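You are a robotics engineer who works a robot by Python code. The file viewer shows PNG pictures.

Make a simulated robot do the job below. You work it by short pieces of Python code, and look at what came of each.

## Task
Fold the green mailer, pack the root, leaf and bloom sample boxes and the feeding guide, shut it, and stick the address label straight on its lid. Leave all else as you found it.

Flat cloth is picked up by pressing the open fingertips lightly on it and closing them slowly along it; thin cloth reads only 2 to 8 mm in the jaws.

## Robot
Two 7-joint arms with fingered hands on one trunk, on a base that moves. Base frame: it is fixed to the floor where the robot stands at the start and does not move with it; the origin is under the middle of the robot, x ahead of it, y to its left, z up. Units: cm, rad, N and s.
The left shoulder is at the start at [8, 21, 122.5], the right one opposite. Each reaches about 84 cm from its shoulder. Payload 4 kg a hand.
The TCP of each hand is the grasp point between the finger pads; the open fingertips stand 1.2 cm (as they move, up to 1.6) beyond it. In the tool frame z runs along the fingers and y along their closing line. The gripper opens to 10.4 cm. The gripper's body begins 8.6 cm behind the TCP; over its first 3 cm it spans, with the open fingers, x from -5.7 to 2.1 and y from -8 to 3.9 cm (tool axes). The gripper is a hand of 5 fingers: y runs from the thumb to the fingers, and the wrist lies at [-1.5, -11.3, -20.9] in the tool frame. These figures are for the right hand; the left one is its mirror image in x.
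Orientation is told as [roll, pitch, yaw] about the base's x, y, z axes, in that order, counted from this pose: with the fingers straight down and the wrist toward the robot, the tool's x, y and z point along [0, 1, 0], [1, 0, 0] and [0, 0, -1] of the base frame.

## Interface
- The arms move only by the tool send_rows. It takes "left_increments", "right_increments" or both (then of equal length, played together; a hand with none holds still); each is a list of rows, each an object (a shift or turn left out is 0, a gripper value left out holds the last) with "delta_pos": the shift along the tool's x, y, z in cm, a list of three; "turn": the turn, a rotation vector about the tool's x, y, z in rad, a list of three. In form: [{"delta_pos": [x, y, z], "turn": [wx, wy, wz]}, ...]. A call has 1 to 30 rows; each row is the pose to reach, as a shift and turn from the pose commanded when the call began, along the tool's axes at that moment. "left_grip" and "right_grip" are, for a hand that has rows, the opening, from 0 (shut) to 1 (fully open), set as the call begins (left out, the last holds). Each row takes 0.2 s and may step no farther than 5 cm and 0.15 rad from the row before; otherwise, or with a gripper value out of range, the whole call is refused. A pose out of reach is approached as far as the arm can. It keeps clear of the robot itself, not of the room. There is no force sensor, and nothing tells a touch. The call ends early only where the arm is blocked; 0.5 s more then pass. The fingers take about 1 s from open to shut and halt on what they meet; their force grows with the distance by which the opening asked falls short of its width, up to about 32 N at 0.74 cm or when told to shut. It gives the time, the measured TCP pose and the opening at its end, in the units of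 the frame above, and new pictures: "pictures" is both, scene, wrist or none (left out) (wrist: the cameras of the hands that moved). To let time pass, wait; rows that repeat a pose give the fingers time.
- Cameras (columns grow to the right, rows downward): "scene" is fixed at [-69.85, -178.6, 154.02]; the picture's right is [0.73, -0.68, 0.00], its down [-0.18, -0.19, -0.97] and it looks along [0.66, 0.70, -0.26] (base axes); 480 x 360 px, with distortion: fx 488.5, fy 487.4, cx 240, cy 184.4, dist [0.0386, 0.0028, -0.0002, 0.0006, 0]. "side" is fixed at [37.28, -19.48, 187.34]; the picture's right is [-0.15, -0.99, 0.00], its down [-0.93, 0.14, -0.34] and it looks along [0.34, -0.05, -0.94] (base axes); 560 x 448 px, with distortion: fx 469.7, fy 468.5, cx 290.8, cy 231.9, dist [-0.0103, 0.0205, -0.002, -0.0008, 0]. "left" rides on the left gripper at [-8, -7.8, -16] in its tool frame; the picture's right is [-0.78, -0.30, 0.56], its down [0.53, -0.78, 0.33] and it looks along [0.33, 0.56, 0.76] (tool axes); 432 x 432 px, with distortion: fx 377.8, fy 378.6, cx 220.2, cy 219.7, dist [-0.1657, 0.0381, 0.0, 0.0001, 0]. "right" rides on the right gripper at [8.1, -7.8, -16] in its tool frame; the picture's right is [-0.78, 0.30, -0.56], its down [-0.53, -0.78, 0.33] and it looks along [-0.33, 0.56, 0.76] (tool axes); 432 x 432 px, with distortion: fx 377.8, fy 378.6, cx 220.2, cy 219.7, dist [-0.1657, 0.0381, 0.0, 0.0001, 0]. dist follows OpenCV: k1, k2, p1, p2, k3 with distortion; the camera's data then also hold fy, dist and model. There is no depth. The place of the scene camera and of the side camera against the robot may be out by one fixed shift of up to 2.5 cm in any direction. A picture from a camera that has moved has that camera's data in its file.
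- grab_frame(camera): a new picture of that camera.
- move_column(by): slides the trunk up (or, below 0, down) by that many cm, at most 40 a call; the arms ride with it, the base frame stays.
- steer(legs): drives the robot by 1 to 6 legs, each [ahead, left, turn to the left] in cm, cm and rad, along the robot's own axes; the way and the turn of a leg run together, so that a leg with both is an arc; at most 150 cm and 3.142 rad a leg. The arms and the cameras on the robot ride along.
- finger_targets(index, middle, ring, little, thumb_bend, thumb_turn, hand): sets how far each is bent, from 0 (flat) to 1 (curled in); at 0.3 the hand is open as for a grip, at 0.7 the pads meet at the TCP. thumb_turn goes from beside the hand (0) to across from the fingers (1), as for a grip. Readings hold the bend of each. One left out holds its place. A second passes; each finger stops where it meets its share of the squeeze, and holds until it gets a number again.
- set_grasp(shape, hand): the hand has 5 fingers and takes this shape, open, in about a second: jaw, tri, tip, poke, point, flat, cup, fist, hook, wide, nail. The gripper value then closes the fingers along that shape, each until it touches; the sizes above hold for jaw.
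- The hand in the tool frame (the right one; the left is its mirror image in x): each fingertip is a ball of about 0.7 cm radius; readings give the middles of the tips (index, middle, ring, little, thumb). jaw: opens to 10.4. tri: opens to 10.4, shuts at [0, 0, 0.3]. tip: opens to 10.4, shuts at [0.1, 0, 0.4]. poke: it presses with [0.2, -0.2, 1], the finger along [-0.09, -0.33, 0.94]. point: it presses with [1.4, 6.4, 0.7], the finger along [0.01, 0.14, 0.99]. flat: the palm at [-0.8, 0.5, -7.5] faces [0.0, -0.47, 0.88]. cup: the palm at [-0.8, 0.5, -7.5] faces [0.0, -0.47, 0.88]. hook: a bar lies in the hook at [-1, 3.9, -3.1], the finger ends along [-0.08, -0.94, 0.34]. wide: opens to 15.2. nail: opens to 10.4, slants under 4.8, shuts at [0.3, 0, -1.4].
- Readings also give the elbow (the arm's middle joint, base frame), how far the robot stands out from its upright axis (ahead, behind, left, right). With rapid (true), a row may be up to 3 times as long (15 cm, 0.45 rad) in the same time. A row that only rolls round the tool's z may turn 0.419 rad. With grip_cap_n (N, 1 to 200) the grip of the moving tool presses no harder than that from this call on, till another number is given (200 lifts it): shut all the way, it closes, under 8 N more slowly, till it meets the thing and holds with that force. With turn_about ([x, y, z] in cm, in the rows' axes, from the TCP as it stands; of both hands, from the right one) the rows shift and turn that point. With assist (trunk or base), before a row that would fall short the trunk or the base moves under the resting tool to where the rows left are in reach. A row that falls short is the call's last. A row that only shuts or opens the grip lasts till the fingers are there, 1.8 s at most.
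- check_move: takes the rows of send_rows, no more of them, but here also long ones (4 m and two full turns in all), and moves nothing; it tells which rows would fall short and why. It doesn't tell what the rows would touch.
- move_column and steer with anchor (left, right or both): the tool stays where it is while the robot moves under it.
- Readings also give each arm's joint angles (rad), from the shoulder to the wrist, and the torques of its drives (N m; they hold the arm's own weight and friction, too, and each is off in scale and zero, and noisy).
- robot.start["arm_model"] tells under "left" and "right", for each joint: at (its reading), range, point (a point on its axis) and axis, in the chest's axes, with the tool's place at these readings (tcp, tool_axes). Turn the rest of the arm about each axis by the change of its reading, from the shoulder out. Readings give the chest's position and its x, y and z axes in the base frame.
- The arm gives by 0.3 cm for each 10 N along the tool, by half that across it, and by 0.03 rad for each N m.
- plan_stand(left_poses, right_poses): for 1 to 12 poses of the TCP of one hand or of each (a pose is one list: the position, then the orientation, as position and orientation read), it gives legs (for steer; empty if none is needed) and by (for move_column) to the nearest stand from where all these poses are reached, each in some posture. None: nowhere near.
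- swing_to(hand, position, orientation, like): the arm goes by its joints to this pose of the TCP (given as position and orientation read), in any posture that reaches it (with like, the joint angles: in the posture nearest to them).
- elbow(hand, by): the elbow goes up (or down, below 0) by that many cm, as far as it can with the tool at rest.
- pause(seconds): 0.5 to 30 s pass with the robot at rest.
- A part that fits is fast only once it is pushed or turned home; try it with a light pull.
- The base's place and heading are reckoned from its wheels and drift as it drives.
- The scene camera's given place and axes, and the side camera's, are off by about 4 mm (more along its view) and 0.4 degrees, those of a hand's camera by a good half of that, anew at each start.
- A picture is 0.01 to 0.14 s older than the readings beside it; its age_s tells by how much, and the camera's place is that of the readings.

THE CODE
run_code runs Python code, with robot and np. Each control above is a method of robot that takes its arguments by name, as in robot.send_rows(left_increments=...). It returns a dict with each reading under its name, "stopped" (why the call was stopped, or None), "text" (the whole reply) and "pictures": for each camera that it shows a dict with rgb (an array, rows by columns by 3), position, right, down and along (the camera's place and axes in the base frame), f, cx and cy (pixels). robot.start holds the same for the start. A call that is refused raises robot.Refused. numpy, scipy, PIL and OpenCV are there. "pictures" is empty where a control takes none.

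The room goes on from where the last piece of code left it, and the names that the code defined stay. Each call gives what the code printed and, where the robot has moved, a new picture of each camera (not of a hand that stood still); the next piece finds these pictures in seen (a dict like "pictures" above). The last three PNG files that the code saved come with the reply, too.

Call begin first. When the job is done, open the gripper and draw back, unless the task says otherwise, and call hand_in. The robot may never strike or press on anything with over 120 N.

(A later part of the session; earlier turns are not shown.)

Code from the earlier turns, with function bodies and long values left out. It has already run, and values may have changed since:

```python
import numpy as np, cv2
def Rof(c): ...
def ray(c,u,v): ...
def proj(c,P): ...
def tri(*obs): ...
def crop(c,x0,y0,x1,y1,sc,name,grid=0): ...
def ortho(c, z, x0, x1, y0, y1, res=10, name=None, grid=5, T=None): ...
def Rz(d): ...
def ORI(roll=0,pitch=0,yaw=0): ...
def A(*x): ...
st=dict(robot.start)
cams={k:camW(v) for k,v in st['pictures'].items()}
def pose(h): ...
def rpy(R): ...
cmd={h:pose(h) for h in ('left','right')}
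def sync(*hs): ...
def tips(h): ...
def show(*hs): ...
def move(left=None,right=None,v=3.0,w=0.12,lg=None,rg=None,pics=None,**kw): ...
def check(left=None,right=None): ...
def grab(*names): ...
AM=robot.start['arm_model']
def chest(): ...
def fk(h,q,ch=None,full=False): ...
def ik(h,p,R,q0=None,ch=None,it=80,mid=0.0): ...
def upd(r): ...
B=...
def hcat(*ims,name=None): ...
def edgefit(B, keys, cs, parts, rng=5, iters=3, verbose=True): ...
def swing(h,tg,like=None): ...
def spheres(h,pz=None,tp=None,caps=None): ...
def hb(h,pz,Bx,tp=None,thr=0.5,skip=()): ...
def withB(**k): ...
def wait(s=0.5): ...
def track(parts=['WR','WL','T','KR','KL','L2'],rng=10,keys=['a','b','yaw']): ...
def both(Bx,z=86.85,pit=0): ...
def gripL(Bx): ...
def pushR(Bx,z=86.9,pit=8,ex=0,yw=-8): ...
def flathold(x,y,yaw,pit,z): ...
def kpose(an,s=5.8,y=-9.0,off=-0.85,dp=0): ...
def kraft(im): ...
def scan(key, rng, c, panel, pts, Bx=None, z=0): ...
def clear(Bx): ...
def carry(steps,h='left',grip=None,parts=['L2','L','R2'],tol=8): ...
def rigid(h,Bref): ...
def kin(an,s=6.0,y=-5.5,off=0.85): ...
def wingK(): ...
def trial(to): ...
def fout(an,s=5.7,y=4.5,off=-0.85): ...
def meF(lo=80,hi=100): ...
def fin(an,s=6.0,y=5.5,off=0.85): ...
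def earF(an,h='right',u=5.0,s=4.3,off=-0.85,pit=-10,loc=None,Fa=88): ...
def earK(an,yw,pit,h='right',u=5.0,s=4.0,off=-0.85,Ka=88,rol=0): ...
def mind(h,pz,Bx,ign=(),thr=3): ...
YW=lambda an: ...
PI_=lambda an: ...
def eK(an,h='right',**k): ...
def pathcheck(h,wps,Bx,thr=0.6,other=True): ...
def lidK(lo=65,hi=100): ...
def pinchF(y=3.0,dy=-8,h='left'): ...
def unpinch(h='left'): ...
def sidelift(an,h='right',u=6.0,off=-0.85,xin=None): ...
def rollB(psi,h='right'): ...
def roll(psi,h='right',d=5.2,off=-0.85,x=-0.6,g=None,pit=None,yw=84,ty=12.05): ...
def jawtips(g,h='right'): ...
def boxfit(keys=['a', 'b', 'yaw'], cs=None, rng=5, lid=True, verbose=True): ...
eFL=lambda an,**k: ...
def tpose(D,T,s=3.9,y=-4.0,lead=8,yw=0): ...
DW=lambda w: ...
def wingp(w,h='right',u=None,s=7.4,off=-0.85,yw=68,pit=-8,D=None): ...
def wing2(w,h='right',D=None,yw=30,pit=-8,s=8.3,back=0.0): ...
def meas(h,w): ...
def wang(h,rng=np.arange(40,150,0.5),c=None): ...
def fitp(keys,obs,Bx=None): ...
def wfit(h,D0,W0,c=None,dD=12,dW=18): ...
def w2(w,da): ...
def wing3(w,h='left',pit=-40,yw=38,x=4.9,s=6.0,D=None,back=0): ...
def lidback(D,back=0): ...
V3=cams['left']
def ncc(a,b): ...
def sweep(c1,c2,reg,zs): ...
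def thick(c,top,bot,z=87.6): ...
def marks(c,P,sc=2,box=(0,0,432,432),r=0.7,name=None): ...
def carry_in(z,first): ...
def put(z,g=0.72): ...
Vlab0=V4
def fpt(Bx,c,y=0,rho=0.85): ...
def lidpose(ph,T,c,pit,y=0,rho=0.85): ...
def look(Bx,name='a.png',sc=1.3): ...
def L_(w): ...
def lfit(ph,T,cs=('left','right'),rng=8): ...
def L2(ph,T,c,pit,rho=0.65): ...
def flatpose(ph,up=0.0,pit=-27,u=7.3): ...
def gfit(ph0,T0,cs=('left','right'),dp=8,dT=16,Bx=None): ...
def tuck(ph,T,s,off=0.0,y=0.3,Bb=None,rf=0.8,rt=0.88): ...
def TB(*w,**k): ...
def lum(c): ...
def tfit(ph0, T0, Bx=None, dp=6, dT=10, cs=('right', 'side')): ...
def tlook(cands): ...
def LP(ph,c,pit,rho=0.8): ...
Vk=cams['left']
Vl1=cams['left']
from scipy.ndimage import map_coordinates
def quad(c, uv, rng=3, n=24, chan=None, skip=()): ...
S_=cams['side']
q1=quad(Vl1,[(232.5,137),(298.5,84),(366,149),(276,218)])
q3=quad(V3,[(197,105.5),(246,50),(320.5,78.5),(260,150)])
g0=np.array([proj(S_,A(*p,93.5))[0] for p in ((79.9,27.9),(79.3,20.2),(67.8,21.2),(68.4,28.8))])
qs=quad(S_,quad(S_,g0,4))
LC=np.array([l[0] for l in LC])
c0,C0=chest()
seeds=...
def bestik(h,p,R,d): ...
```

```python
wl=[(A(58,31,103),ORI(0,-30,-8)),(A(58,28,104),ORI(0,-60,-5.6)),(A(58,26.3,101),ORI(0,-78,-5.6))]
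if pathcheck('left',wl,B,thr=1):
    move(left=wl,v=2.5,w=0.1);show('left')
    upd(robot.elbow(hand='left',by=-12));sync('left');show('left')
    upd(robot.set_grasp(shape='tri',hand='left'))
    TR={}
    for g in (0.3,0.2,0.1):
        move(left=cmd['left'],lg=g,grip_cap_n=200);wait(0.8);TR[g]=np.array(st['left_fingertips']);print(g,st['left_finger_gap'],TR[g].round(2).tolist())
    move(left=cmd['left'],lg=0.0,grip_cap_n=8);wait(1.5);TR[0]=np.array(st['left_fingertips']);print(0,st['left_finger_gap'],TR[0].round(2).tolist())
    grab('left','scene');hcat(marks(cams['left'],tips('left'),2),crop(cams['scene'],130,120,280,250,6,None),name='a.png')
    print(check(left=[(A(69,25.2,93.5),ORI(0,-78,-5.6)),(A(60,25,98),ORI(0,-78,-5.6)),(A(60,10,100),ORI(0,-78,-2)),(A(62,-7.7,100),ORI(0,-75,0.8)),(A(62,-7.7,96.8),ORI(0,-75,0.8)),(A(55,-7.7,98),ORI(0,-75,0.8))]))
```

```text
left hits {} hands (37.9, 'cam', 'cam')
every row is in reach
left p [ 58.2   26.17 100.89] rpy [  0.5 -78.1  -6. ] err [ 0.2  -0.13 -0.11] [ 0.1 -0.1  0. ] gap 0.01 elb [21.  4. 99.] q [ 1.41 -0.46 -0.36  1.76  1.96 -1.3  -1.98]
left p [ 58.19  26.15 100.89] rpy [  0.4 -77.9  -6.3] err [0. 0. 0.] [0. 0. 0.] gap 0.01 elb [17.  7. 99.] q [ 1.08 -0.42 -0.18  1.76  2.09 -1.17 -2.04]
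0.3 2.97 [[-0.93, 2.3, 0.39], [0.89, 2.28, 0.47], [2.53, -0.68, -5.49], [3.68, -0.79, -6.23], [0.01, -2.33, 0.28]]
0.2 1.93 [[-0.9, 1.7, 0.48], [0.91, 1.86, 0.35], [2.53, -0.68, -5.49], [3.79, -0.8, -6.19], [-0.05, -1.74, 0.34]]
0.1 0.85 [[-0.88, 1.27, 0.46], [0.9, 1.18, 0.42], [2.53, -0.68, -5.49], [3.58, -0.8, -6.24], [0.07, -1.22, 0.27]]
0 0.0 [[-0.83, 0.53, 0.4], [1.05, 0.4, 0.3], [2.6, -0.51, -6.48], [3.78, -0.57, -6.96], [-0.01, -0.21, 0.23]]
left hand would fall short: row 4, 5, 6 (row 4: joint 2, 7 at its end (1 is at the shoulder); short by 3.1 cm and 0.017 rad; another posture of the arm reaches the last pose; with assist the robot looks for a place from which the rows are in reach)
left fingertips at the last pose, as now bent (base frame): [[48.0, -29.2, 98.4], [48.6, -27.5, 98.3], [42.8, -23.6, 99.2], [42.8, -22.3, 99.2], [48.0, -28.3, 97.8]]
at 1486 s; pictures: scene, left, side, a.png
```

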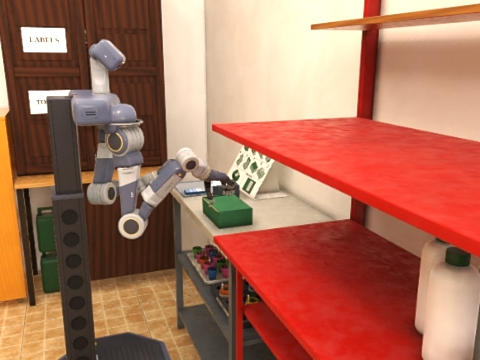

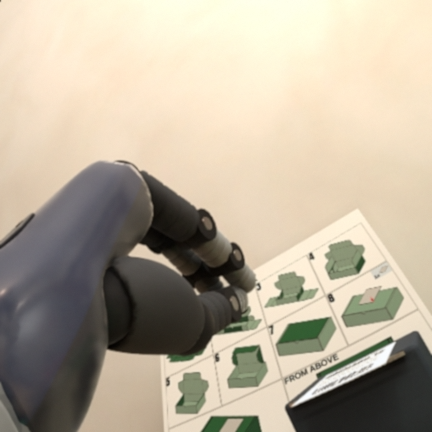

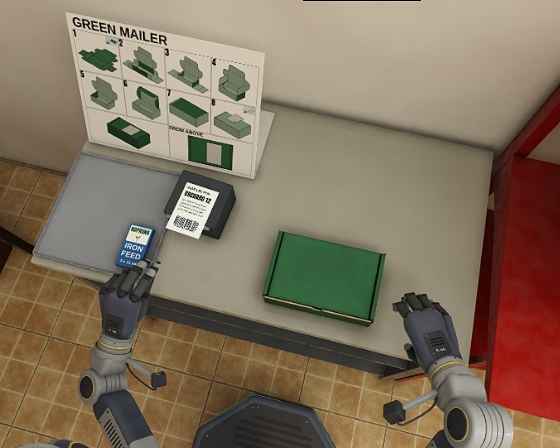

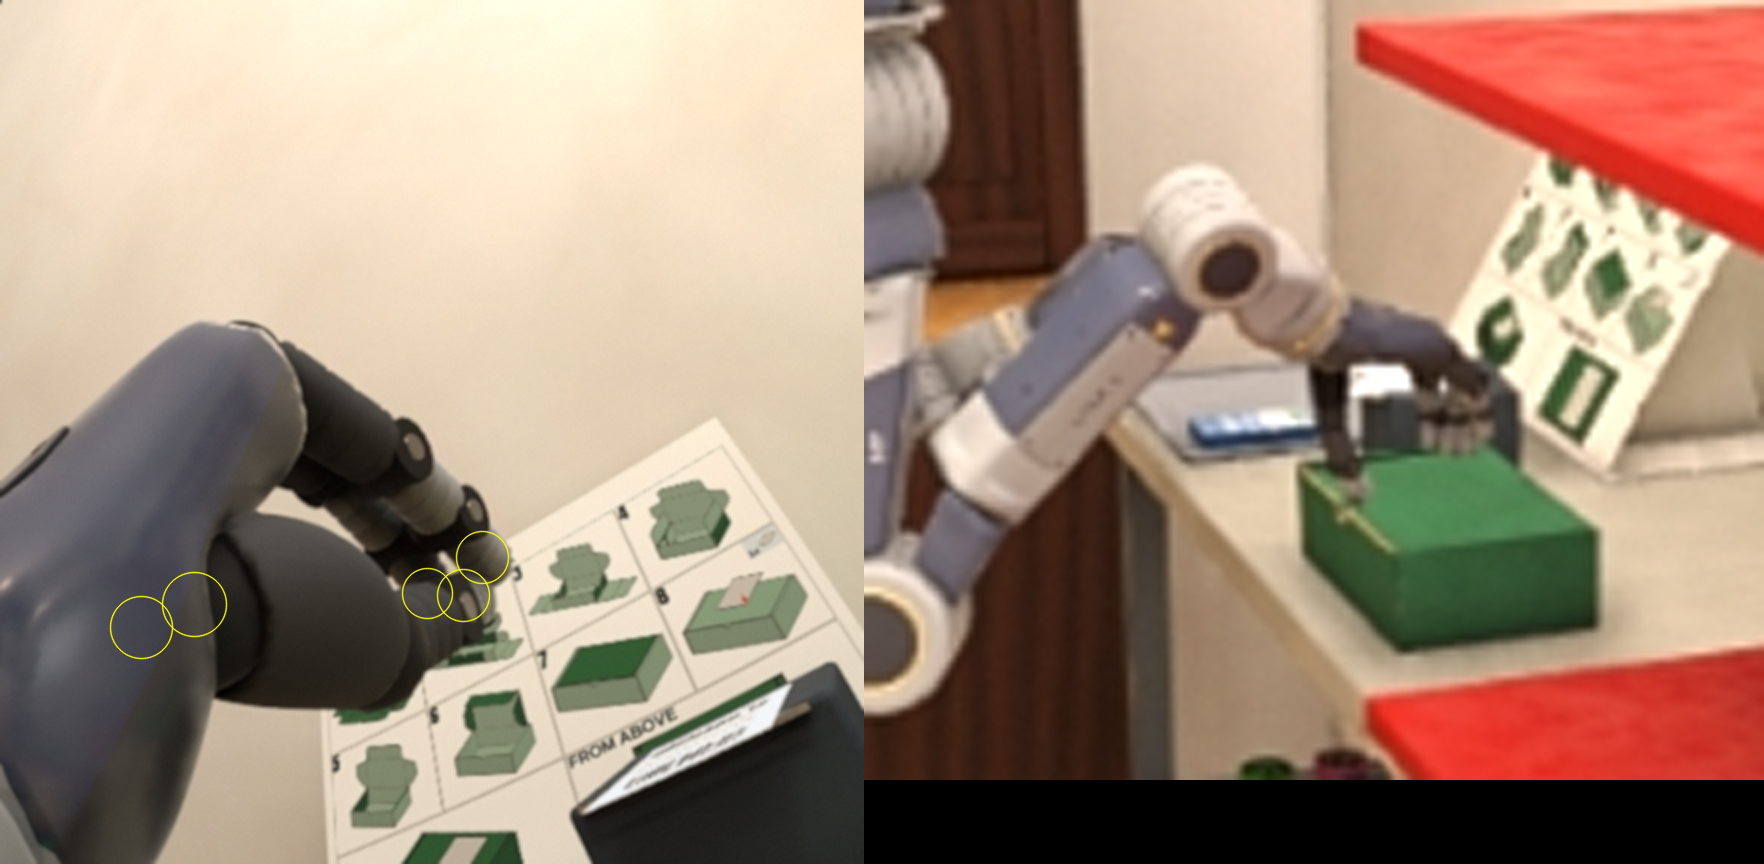

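```python
Rt=ORI(0,-70,-5.6);Pt=A(53,30,106)
move(left=(Pt,Rt),v=2.5);show('left')
qa=np.array(st['left_joint angles']);qb,e,el,mg=ik('left',Pt,Rt,q0=[0.0,-0.1,0.3,1.7,-0.5,0.6,0.5],mid=0.1);print(qb,e,el,mg)
for t in np.linspace(0,1,9):
    P_,R_,pts,_=fk('left',qa+(qb-qa)*t,None,True);N_,S2,Q_=spheres('left',(P_,R_));print(round(t,2),P_.round(0),'elb',pts[3].round(0),'max a',(S2[:,0]+Q_).max().round(0),'min z',(S2[:,2]-Q_).min().round(0),hb('left',(P_,R_),withB(D=95),thr=1))
```

```text
left p [ 53.08  30.13 105.96] rpy [ -0.2 -69.8  -5. ] err [ 0.08  0.13 -0.04] [-0.1  0.2  0.4] gap 0.0 elb [17.  7. 99.] q [ 1.07 -0.42  0.1   2.04  1.9  -1.24 -1.61]
[ 0.07 -0.63  0.65  2.04 -0.74  0.79  1.19] 0.0024072587544107116 [  4.99  16.69 102.  ] 0.5210734730070308
0.0 [ 53.  30. 106.] elb [17.  7. 99.] max a 54.0 min z 97.0 {}
0.12 [53. 34. 98.] elb [15.  7. 99.] max a 55.0 min z 97.0 {}
0.25 [51. 38. 93.] elb [ 14.   8. 100.] max a 53.0 min z 92.0 {}
0.38 [48. 43. 91.] elb [ 12.   8. 100.] max a 50.0 min z 90.0 {}
0.5 [46. 47. 93.] elb [ 10.  10. 100.] max a 48.0 min z 92.0 {}
0.62 [47. 49. 99.] elb [  9.  11. 101.] max a 49.0 min z 97.0 {}
0.75 [ 49.  46. 104.] elb [  7.  13. 101.] max a 51.0 min z 97.0 {}
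0.88 [ 52.  39. 107.] elb [  6.  15. 102.] max a 53.0 min z 97.0 {}
1.0 [ 53.  30. 106.] elb [  5.  17. 102.] max a 55.0 min z 98.0 {}
at 1487 s; pictures: scene, left, side
```

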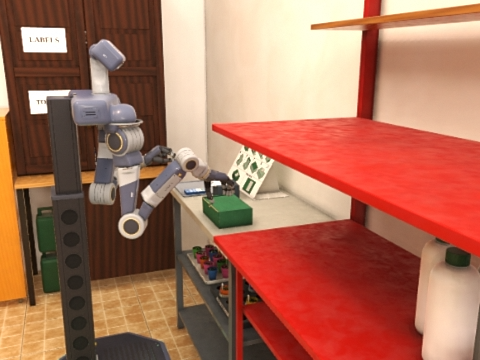

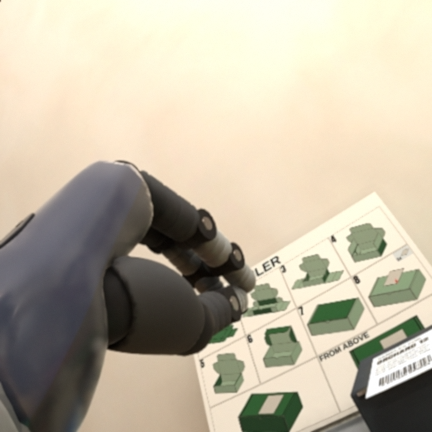

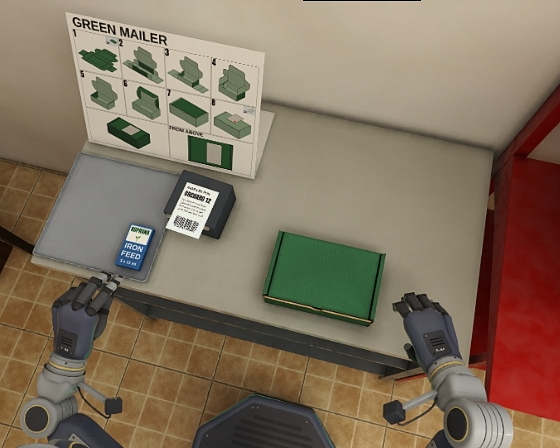

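```python
qm=A(0.7,-0.15,0.0,1.95,1.9,-0.25,-1.6);qn=qm.copy();qn[4:]=(-0.6,0.25,0.9)
for t in np.linspace(0,1,5):
    P_,R_,pts,_=fk('left',qm+(qn-qm)*t,None,True);N_,S2,Q_=spheres('left',(P_,R_));print(round(t,2),P_.round(0),rpy(R_).round(0),'elb',pts[3].round(0),'max a',(S2[:,0]+Q_).max().round(0),'min z',(S2[:,2]-Q_).min().round(0),hb('left',(P_,R_),withB(D=95),thr=1))
try:
    swing('left',(A(56,28,105),Rt),like=qb);show('left')
except robot.Refused as e: print('refused',e)
```

```text
0.0 [ 63.  41. 109.] [-35. -67.  54.] elb [19. 15. 96.] max a 65.0 min z 99.0 {}
0.25 [ 62.  44. 106.] [-33. -60.  59.] elb [19. 15. 96.] max a 64.0 min z 99.0 {}
0.5 [ 61.  46. 107.] [-37. -62.  70.] elb [19. 15. 96.] max a 62.0 min z 99.0 {}
0.75 [ 60.  46. 110.] [-47. -67.  78.] elb [19. 15. 96.] max a 62.0 min z 99.0 {}
1.0 [ 62.  43. 112.] [-49. -73.  73.] elb [19. 15. 96.] max a 63.0 min z 99.0 {}
left p [ 55.96  27.99 104.82] rpy [  0.3 -70.   -5.5] err [-0.04 -0.01 -0.18] [0.1 0.  0.3] gap 0.0 elb [  6.  18. 101.] q [ 0.01 -0.58  0.56  2.02 -0.71  0.69  1.09]
at 1491 s; pictures: scene, left, side
```

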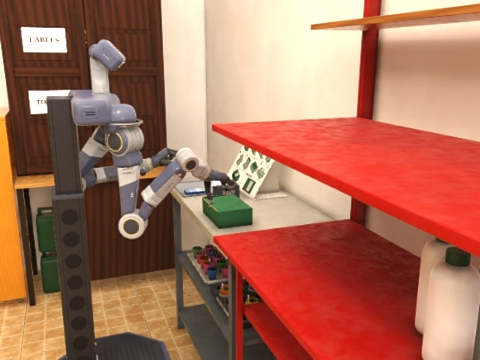

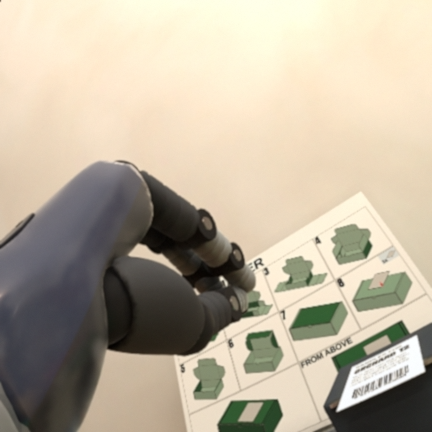

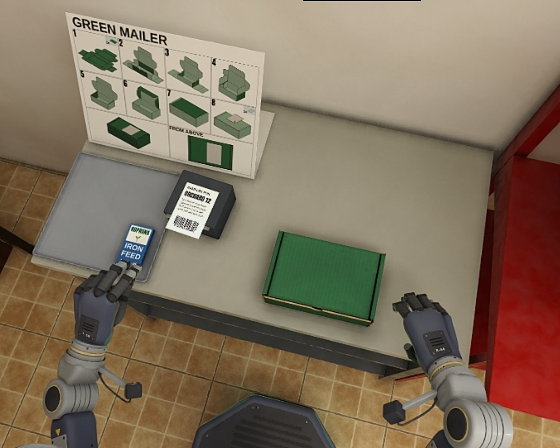

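```python
Rk=ORI(0,-78,-5.6)
route=[(A(64,25.7,94.5),Rk),(A(69.2,25.2,93.5),Rk),(A(66,25.4,98),Rk),(A(62,15,100),ORI(0,-78,-3)),(A(62,3,100.5),ORI(0,-76,0)),(A(62,-7.7,100.5),ORI(0,-75,0.8)),(A(62,-7.7,96.6),ORI(0,-75,0.8)),(A(56,-7.7,98.2),ORI(0,-75,0.8))]
print(check(left=route))
B.update(D=182-B['K'],T=86)
for w in route: print(w[0],hb('left',w,B,TR[0.2],thr=1.0))
grab('side','right')
b_=withB();edgefit(b_,['a','b','yaw'],[cams['right'],cams['side']],['F','L','R','K'],5,4)
hcat(ortho(cams['side'],93.5,56,77,-20,8,28,None,1),ortho(cams['right'],93.5,56,77,-20,8,28,None,1),name='a.png');
```

```text
every row is in reach
left fingertips at the last pose, as now bent (base frame): [[48.9, -29.6, 98.6], [49.4, -27.9, 98.5], [43.7, -24.0, 99.4], [43.7, -22.7, 99.4], [48.8, -28.8, 98.0]]
[64.  25.7 94.5] {}
[69.2 25.2 93.5] {'printer:t2': -0.8}
[66.  25.4 98. ] {}
[ 62.  15. 100.] {}
[ 62.    3.  100.5] {}
[ 62.   -7.7 100.5] {}
[62.  -7.7 96.6] {'F:t1': -0.4, 'F:t2': -0.1, 'D:t1': -0.0, 'D:t2': 0.2, 'T:t1': -0.0, 'T:t2': 0.2}
[56.  -7.7 98.2] {}
{'a': 66.45, 'b': -6.17, 'yaw': 0.48} n 234 med 0.49
at 1491 s; pictures: scene, side, a.png
```

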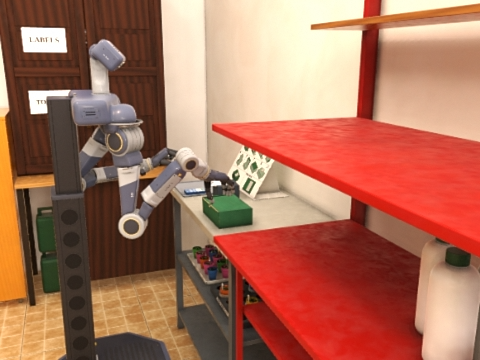

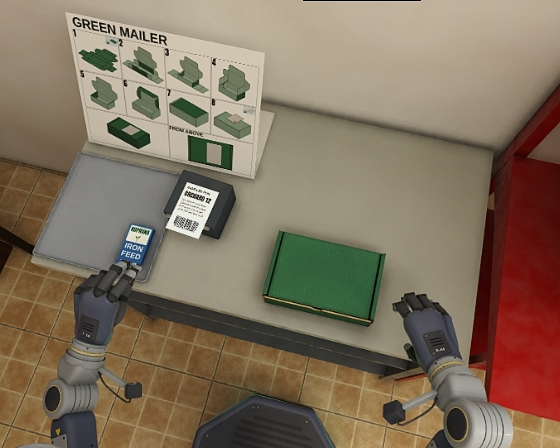

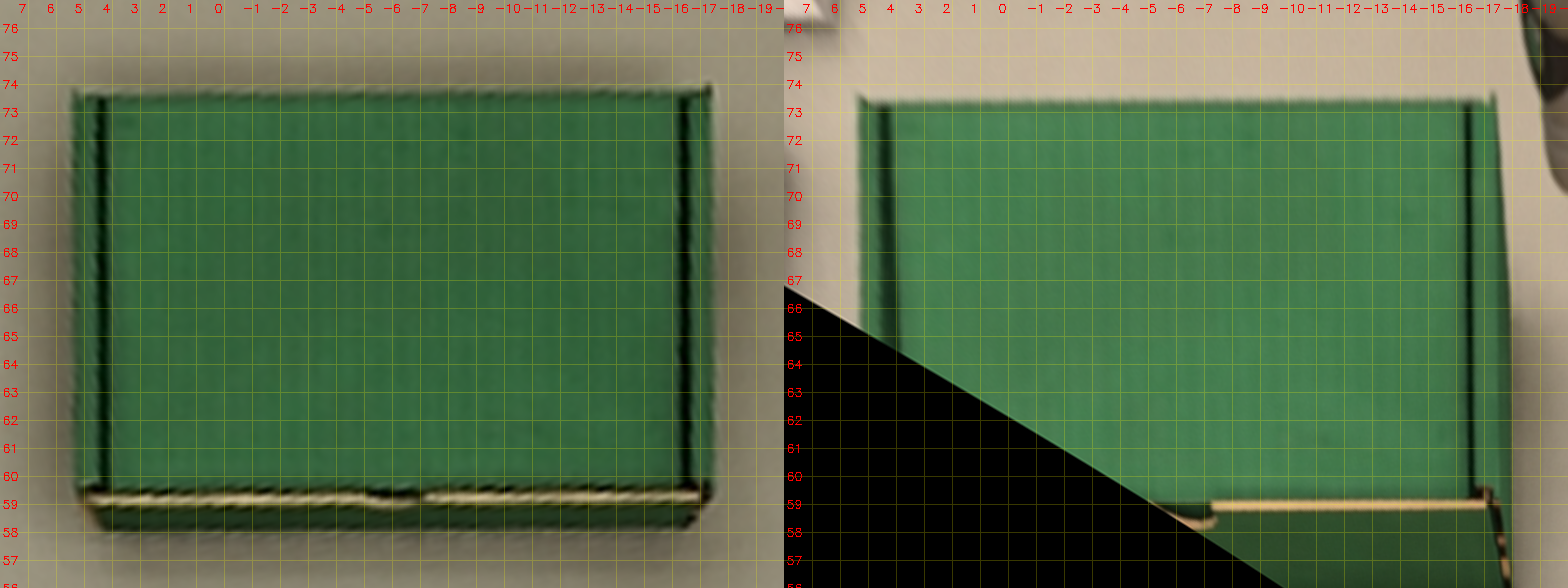

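```python
B.update(a=66.45,b=-6.1,yaw=0.45)
Rk=ORI(0,-80,-5.6);fw=Rz(-5.6)@A(1,0,0)
Ppin=(LC[2]+LC[3])/2+fw*1.25;Ppin[2]=93.52
Pk=Ppin-Rk@A(0,0.12,0.33);print(Ppin,Pk)
wl=[(Pk-fw*7+A(0,0,4),ORI(0,-76,-5.6)),(Pk-fw*3.3,Rk)]
print(hb('left',(Pk,Rk),B,TR[0.3],thr=1.5))
if pathcheck('left',wl,B,thr=1):
    move(left=wl,v=1.5,lg=0.25,grip_cap_n=200);wait(0.6);grab('left','side');show('left');print(tips('left').round(2)[[0,1,4]])
    o=marks(cams['left'],tips('left')[[0,1,4]],2)
    for P_ in LC: u=(proj(cams['left'],P_)[0]+.5)*2;cv2.circle(o,(int(u[0]),int(u[1])),4,(255,0,255),1)
    hcat(o,crop(cams['side'],120,160,260,330,5,None),name='a.png')
```

```text
[69.42 25.16 93.52] [69.08 25.2  93.46]
{'printer:t2': -0.8}
left hits {} hands (38.9, 'cam', 'cam')
every row is in reach
left p [65.76 25.47 93.43] rpy [ -0.9 -79.6  -4.7] err [-0.03 -0.05 -0.03] [-0.1  0.4  0.1] gap 2.61 elb [17. 18. 96.] q [ 0.1  -0.15  0.31  1.31 -0.5   1.01  0.57]
[[66.45 24.44 95.34]
 [66.63 26.16 95.3 ]
 [65.71 25.5  91.28]]
at 1494 s; pictures: scene, left, side, a.png
```

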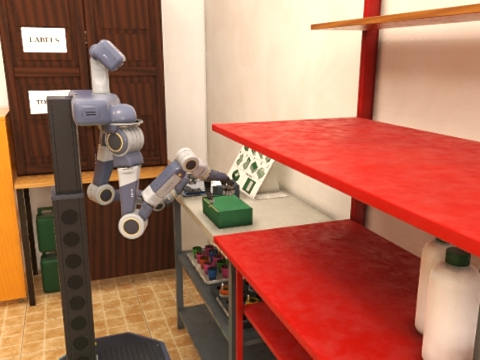

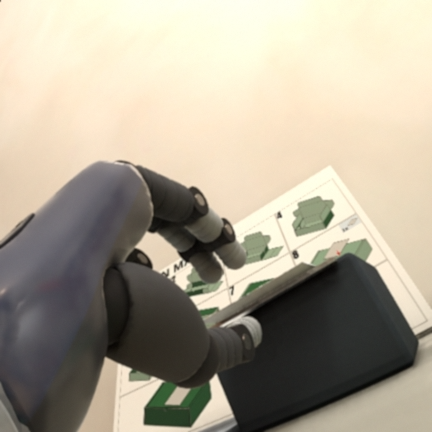

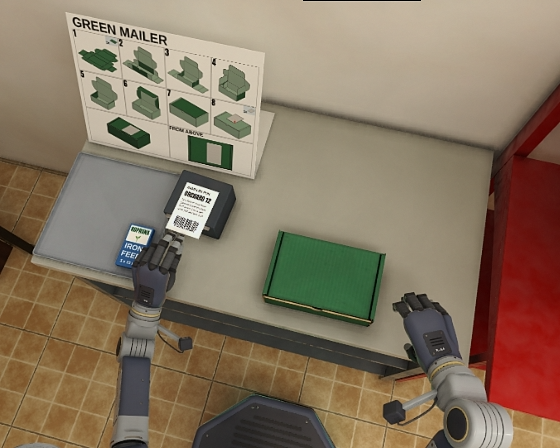

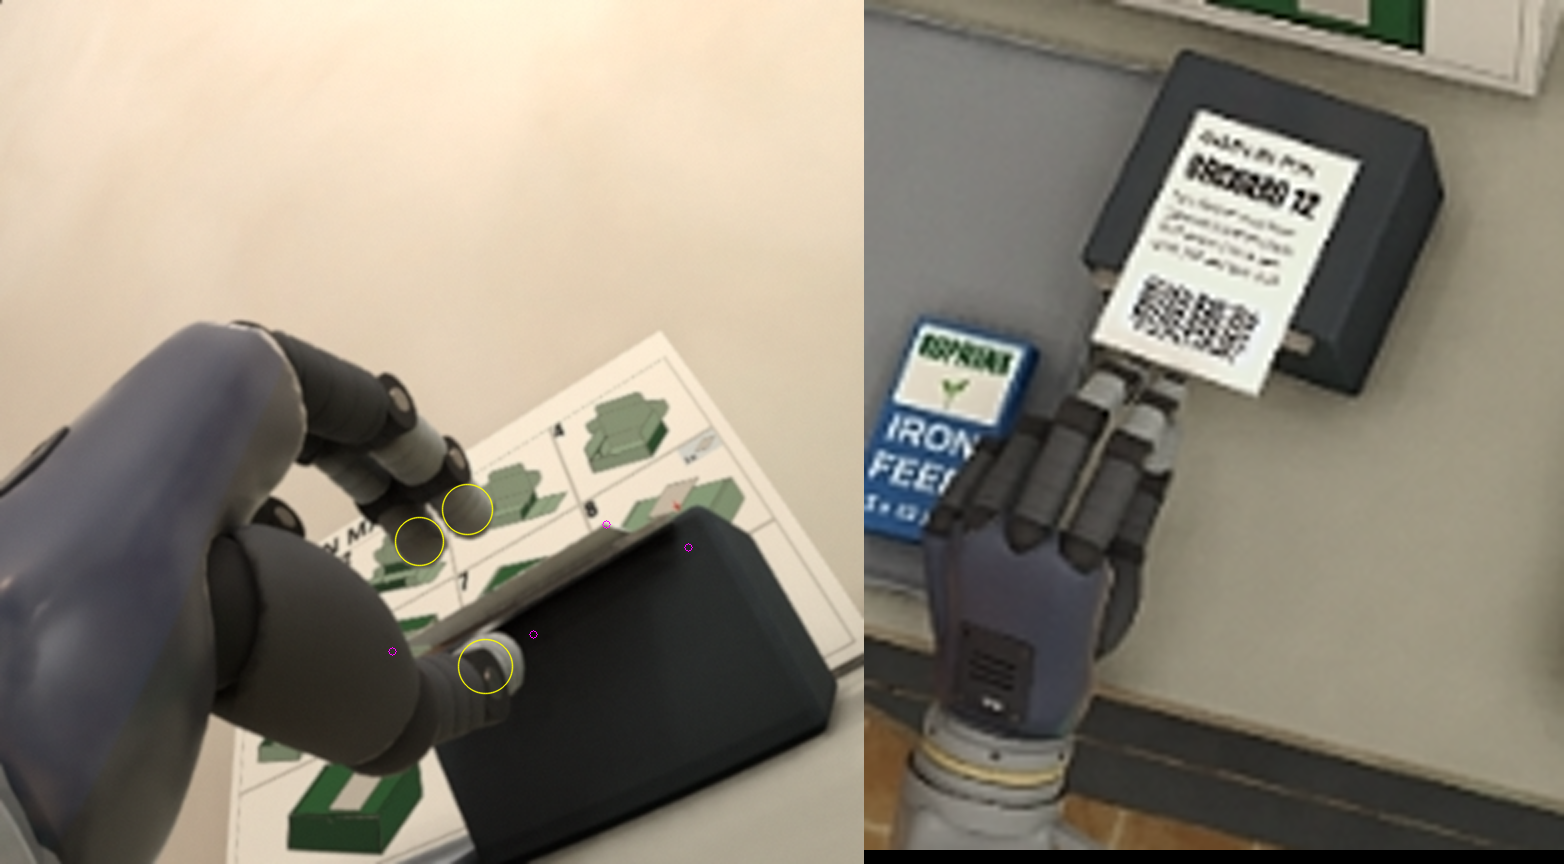

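```python
move(left=(Pk+A(0,0,0.08),Rk),v=0.6);grab('left');im=marks(cams['left'],tips('left')[[0,1,4]],3,(130,150,400,400))
move(left=cmd['left'],lg=0.0,grip_cap_n=7);wait(1.5);grab('left','side');show('left');print(np.array(st['left_fingertips']).round(2)[[0,1,4]],tips('left').round(2)[[0,1,4]])
hcat(im,marks(cams['left'],tips('left')[[0,1,4]],3,(130,150,400,400)),name='a.png');crop(cams['side'],120,160,260,330,5,'b.png');
```

```text
left p [69.19 25.24 93.76] rpy [ -0.6 -79.9  -4.9] err [0.11 0.04 0.22] [-0.1  0.1  0.1] gap 0.02 elb [20. 18. 96.] q [ 0.09 -0.06  0.3   1.24 -0.51  0.98  0.56]
[[-0.87  0.47  0.37]
 [ 0.78  0.55  0.42]
 [ 0.03 -0.57  0.34]] [[69.55 24.33 94.16]
 [69.77 25.96 94.23]
 [69.43 25.24 93.14]]
at 1499 s; pictures: scene, left, side, a.png, b.png
```

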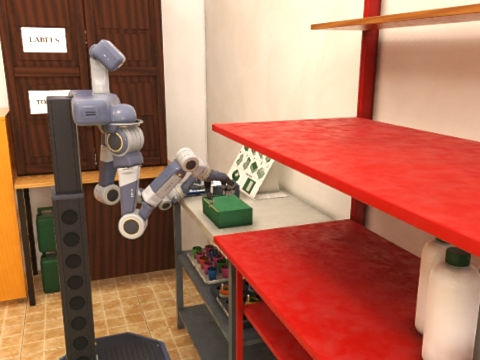

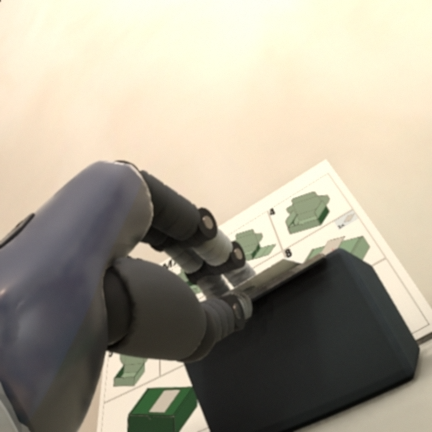

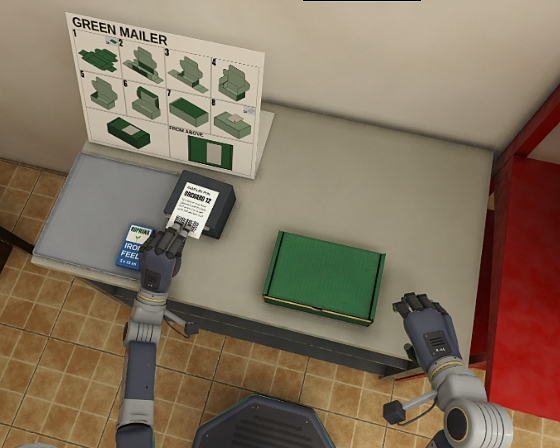

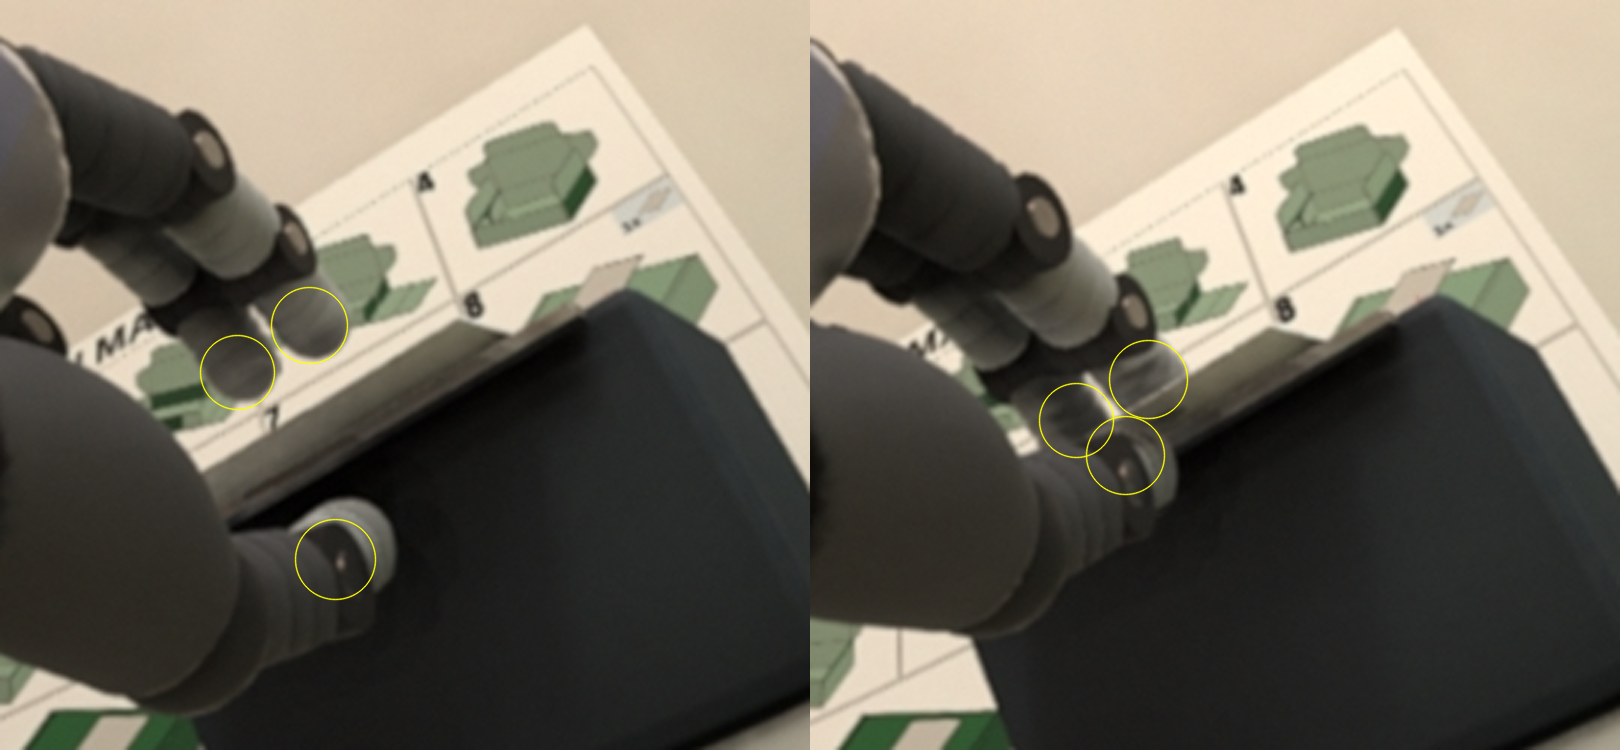

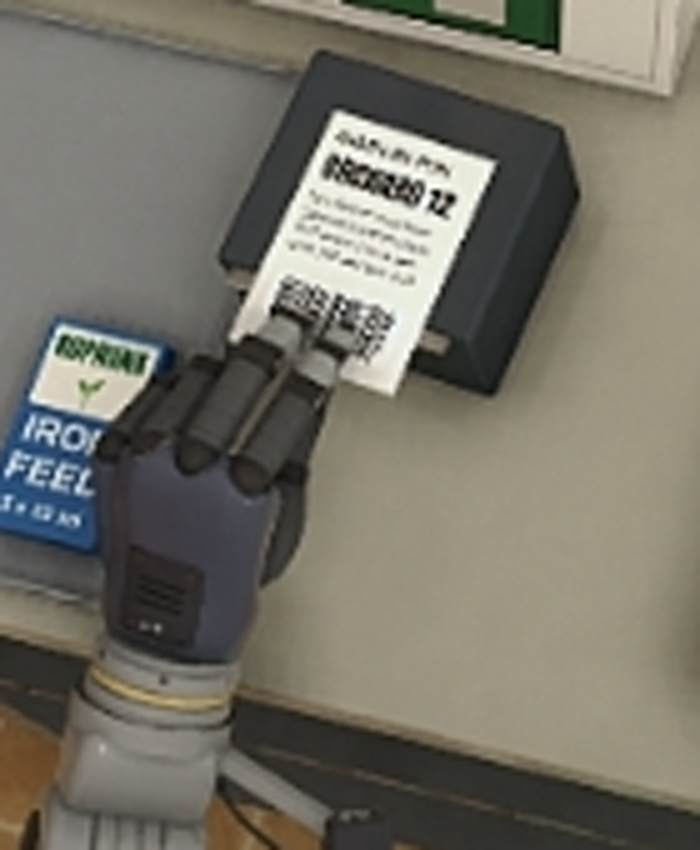

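```python
p,_=cmd['left'];im0=crop(cams['side'],140,160,260,290,4,None)
move(left=(p+A(0,0,0.6)-fw*0.3,Rk),v=0.15);wait(0.5);grab('left','side');im1=crop(cams['side'],140,160,260,290,4,None);print(pose('left')[0]-cmd['left'][0],np.array(st['left_fingertips']).round(2)[[0,1,4]])
move(left=(p+A(0,0,1.5)-fw*1.0,Rk),v=0.2);wait(0.5);grab('left','side');im2=crop(cams['side'],140,160,260,290,4,None);print(pose('left')[0]-cmd['left'][0],np.array(st['left_fingertips']).round(2)[[0,1,4]])
hcat(im0,im1,im2,name='a.png');crop(cams['left'],130,150,432,400,4,'b.png');
```

```text
[-0.09  0.03  0.02] [[-0.87  0.47  0.37]
 [ 0.78  0.55  0.42]
 [ 0.04 -0.7   0.32]]
[-0.03 -0.09  0.08] [[-0.87  0.61  0.37]
 [ 0.84  0.43  0.37]
 [ 0.04 -0.7   0.32]]
at 1502 s; pictures: scene, left, side, a.png, b.png
```

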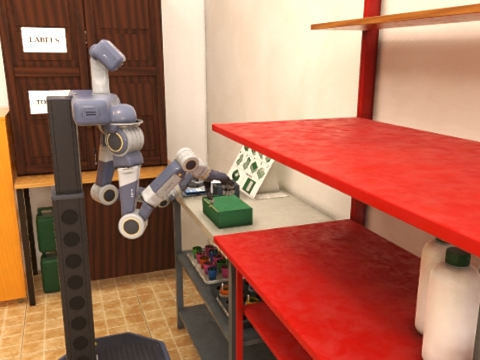

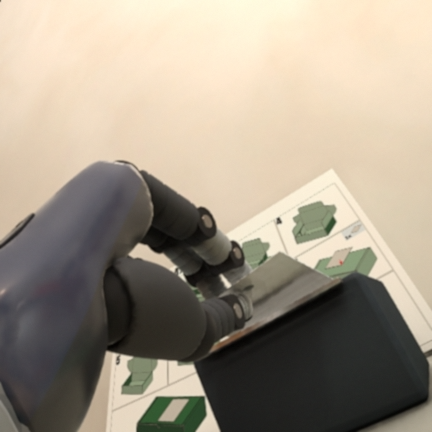

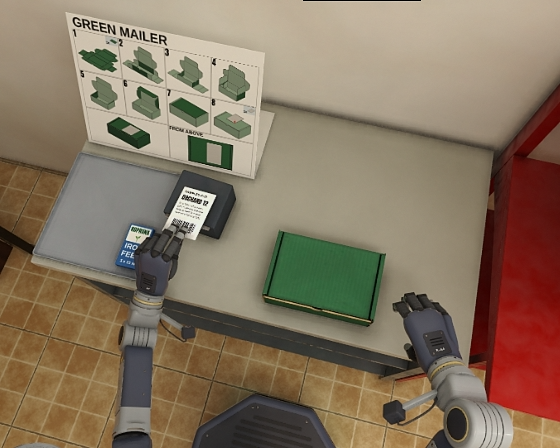

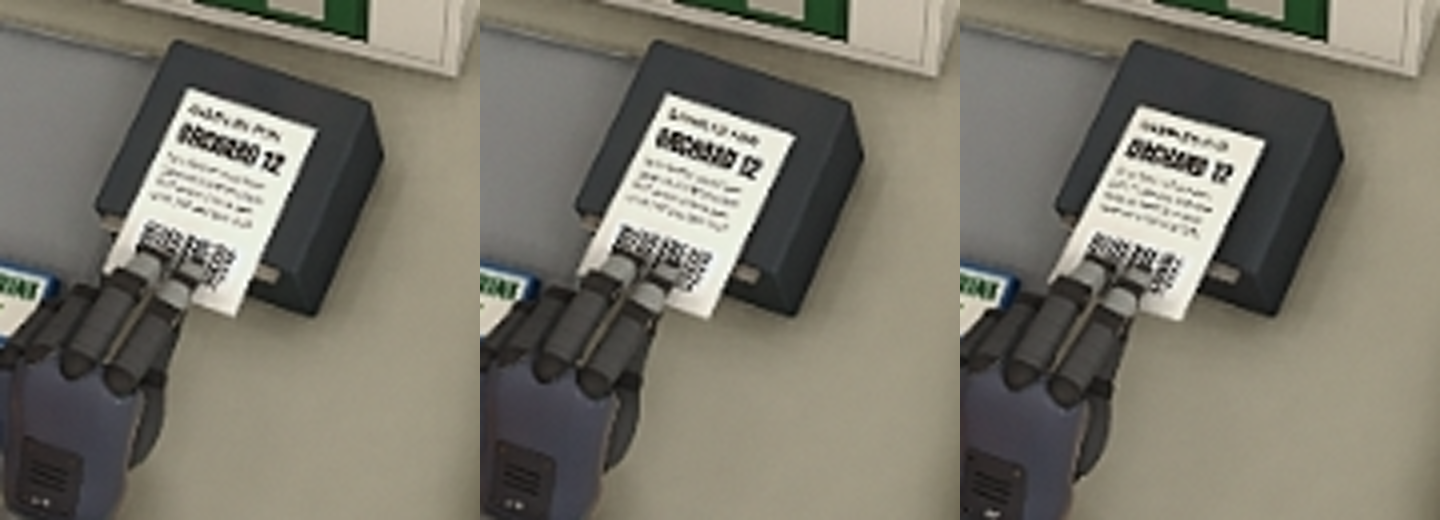

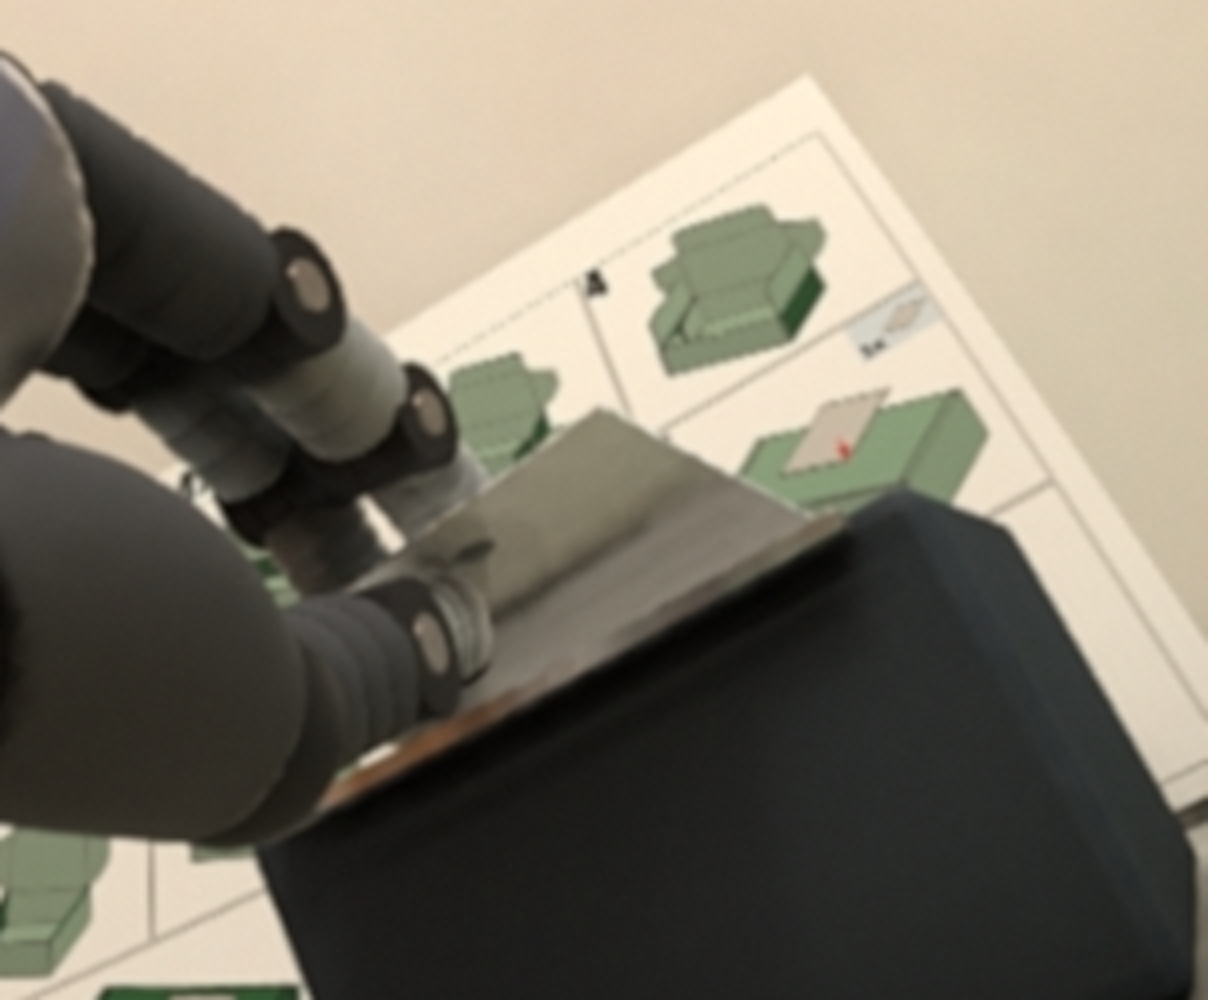

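```python
move(left=(p+A(0,0,4)-fw*2.0,Rk),v=0.4);move(left=(p+A(0,0,7)-fw*3.0,Rk),v=0.6);wait(0.8);grab('left','side','scene');show('left');print(np.array(st['left_fingertips']).round(2)[[0,1,4]])
hcat(crop(cams['left'],130,150,432,400,3.4,None,20),crop(cams['side'],130,170,240,290,7,None,10),name='a.png');crop(cams['scene'],150,150,270,230,9,'b.png');
```

```text
left p [ 66.06  25.57 100.48] rpy [ -1.  -79.6  -4.6] err [-0.04  0.09 -0.06] [-0.1  0.4  0. ] gap 0.02 elb [16. 18. 96.] q [ 0.08 -0.21  0.32  1.59 -0.57  0.81  0.71]
[[-0.87  0.61  0.37]
 [ 0.84  0.43  0.37]
 [ 0.03 -0.72  0.29]]
at 1507 s; pictures: scene, left, side, a.png, b.png
```

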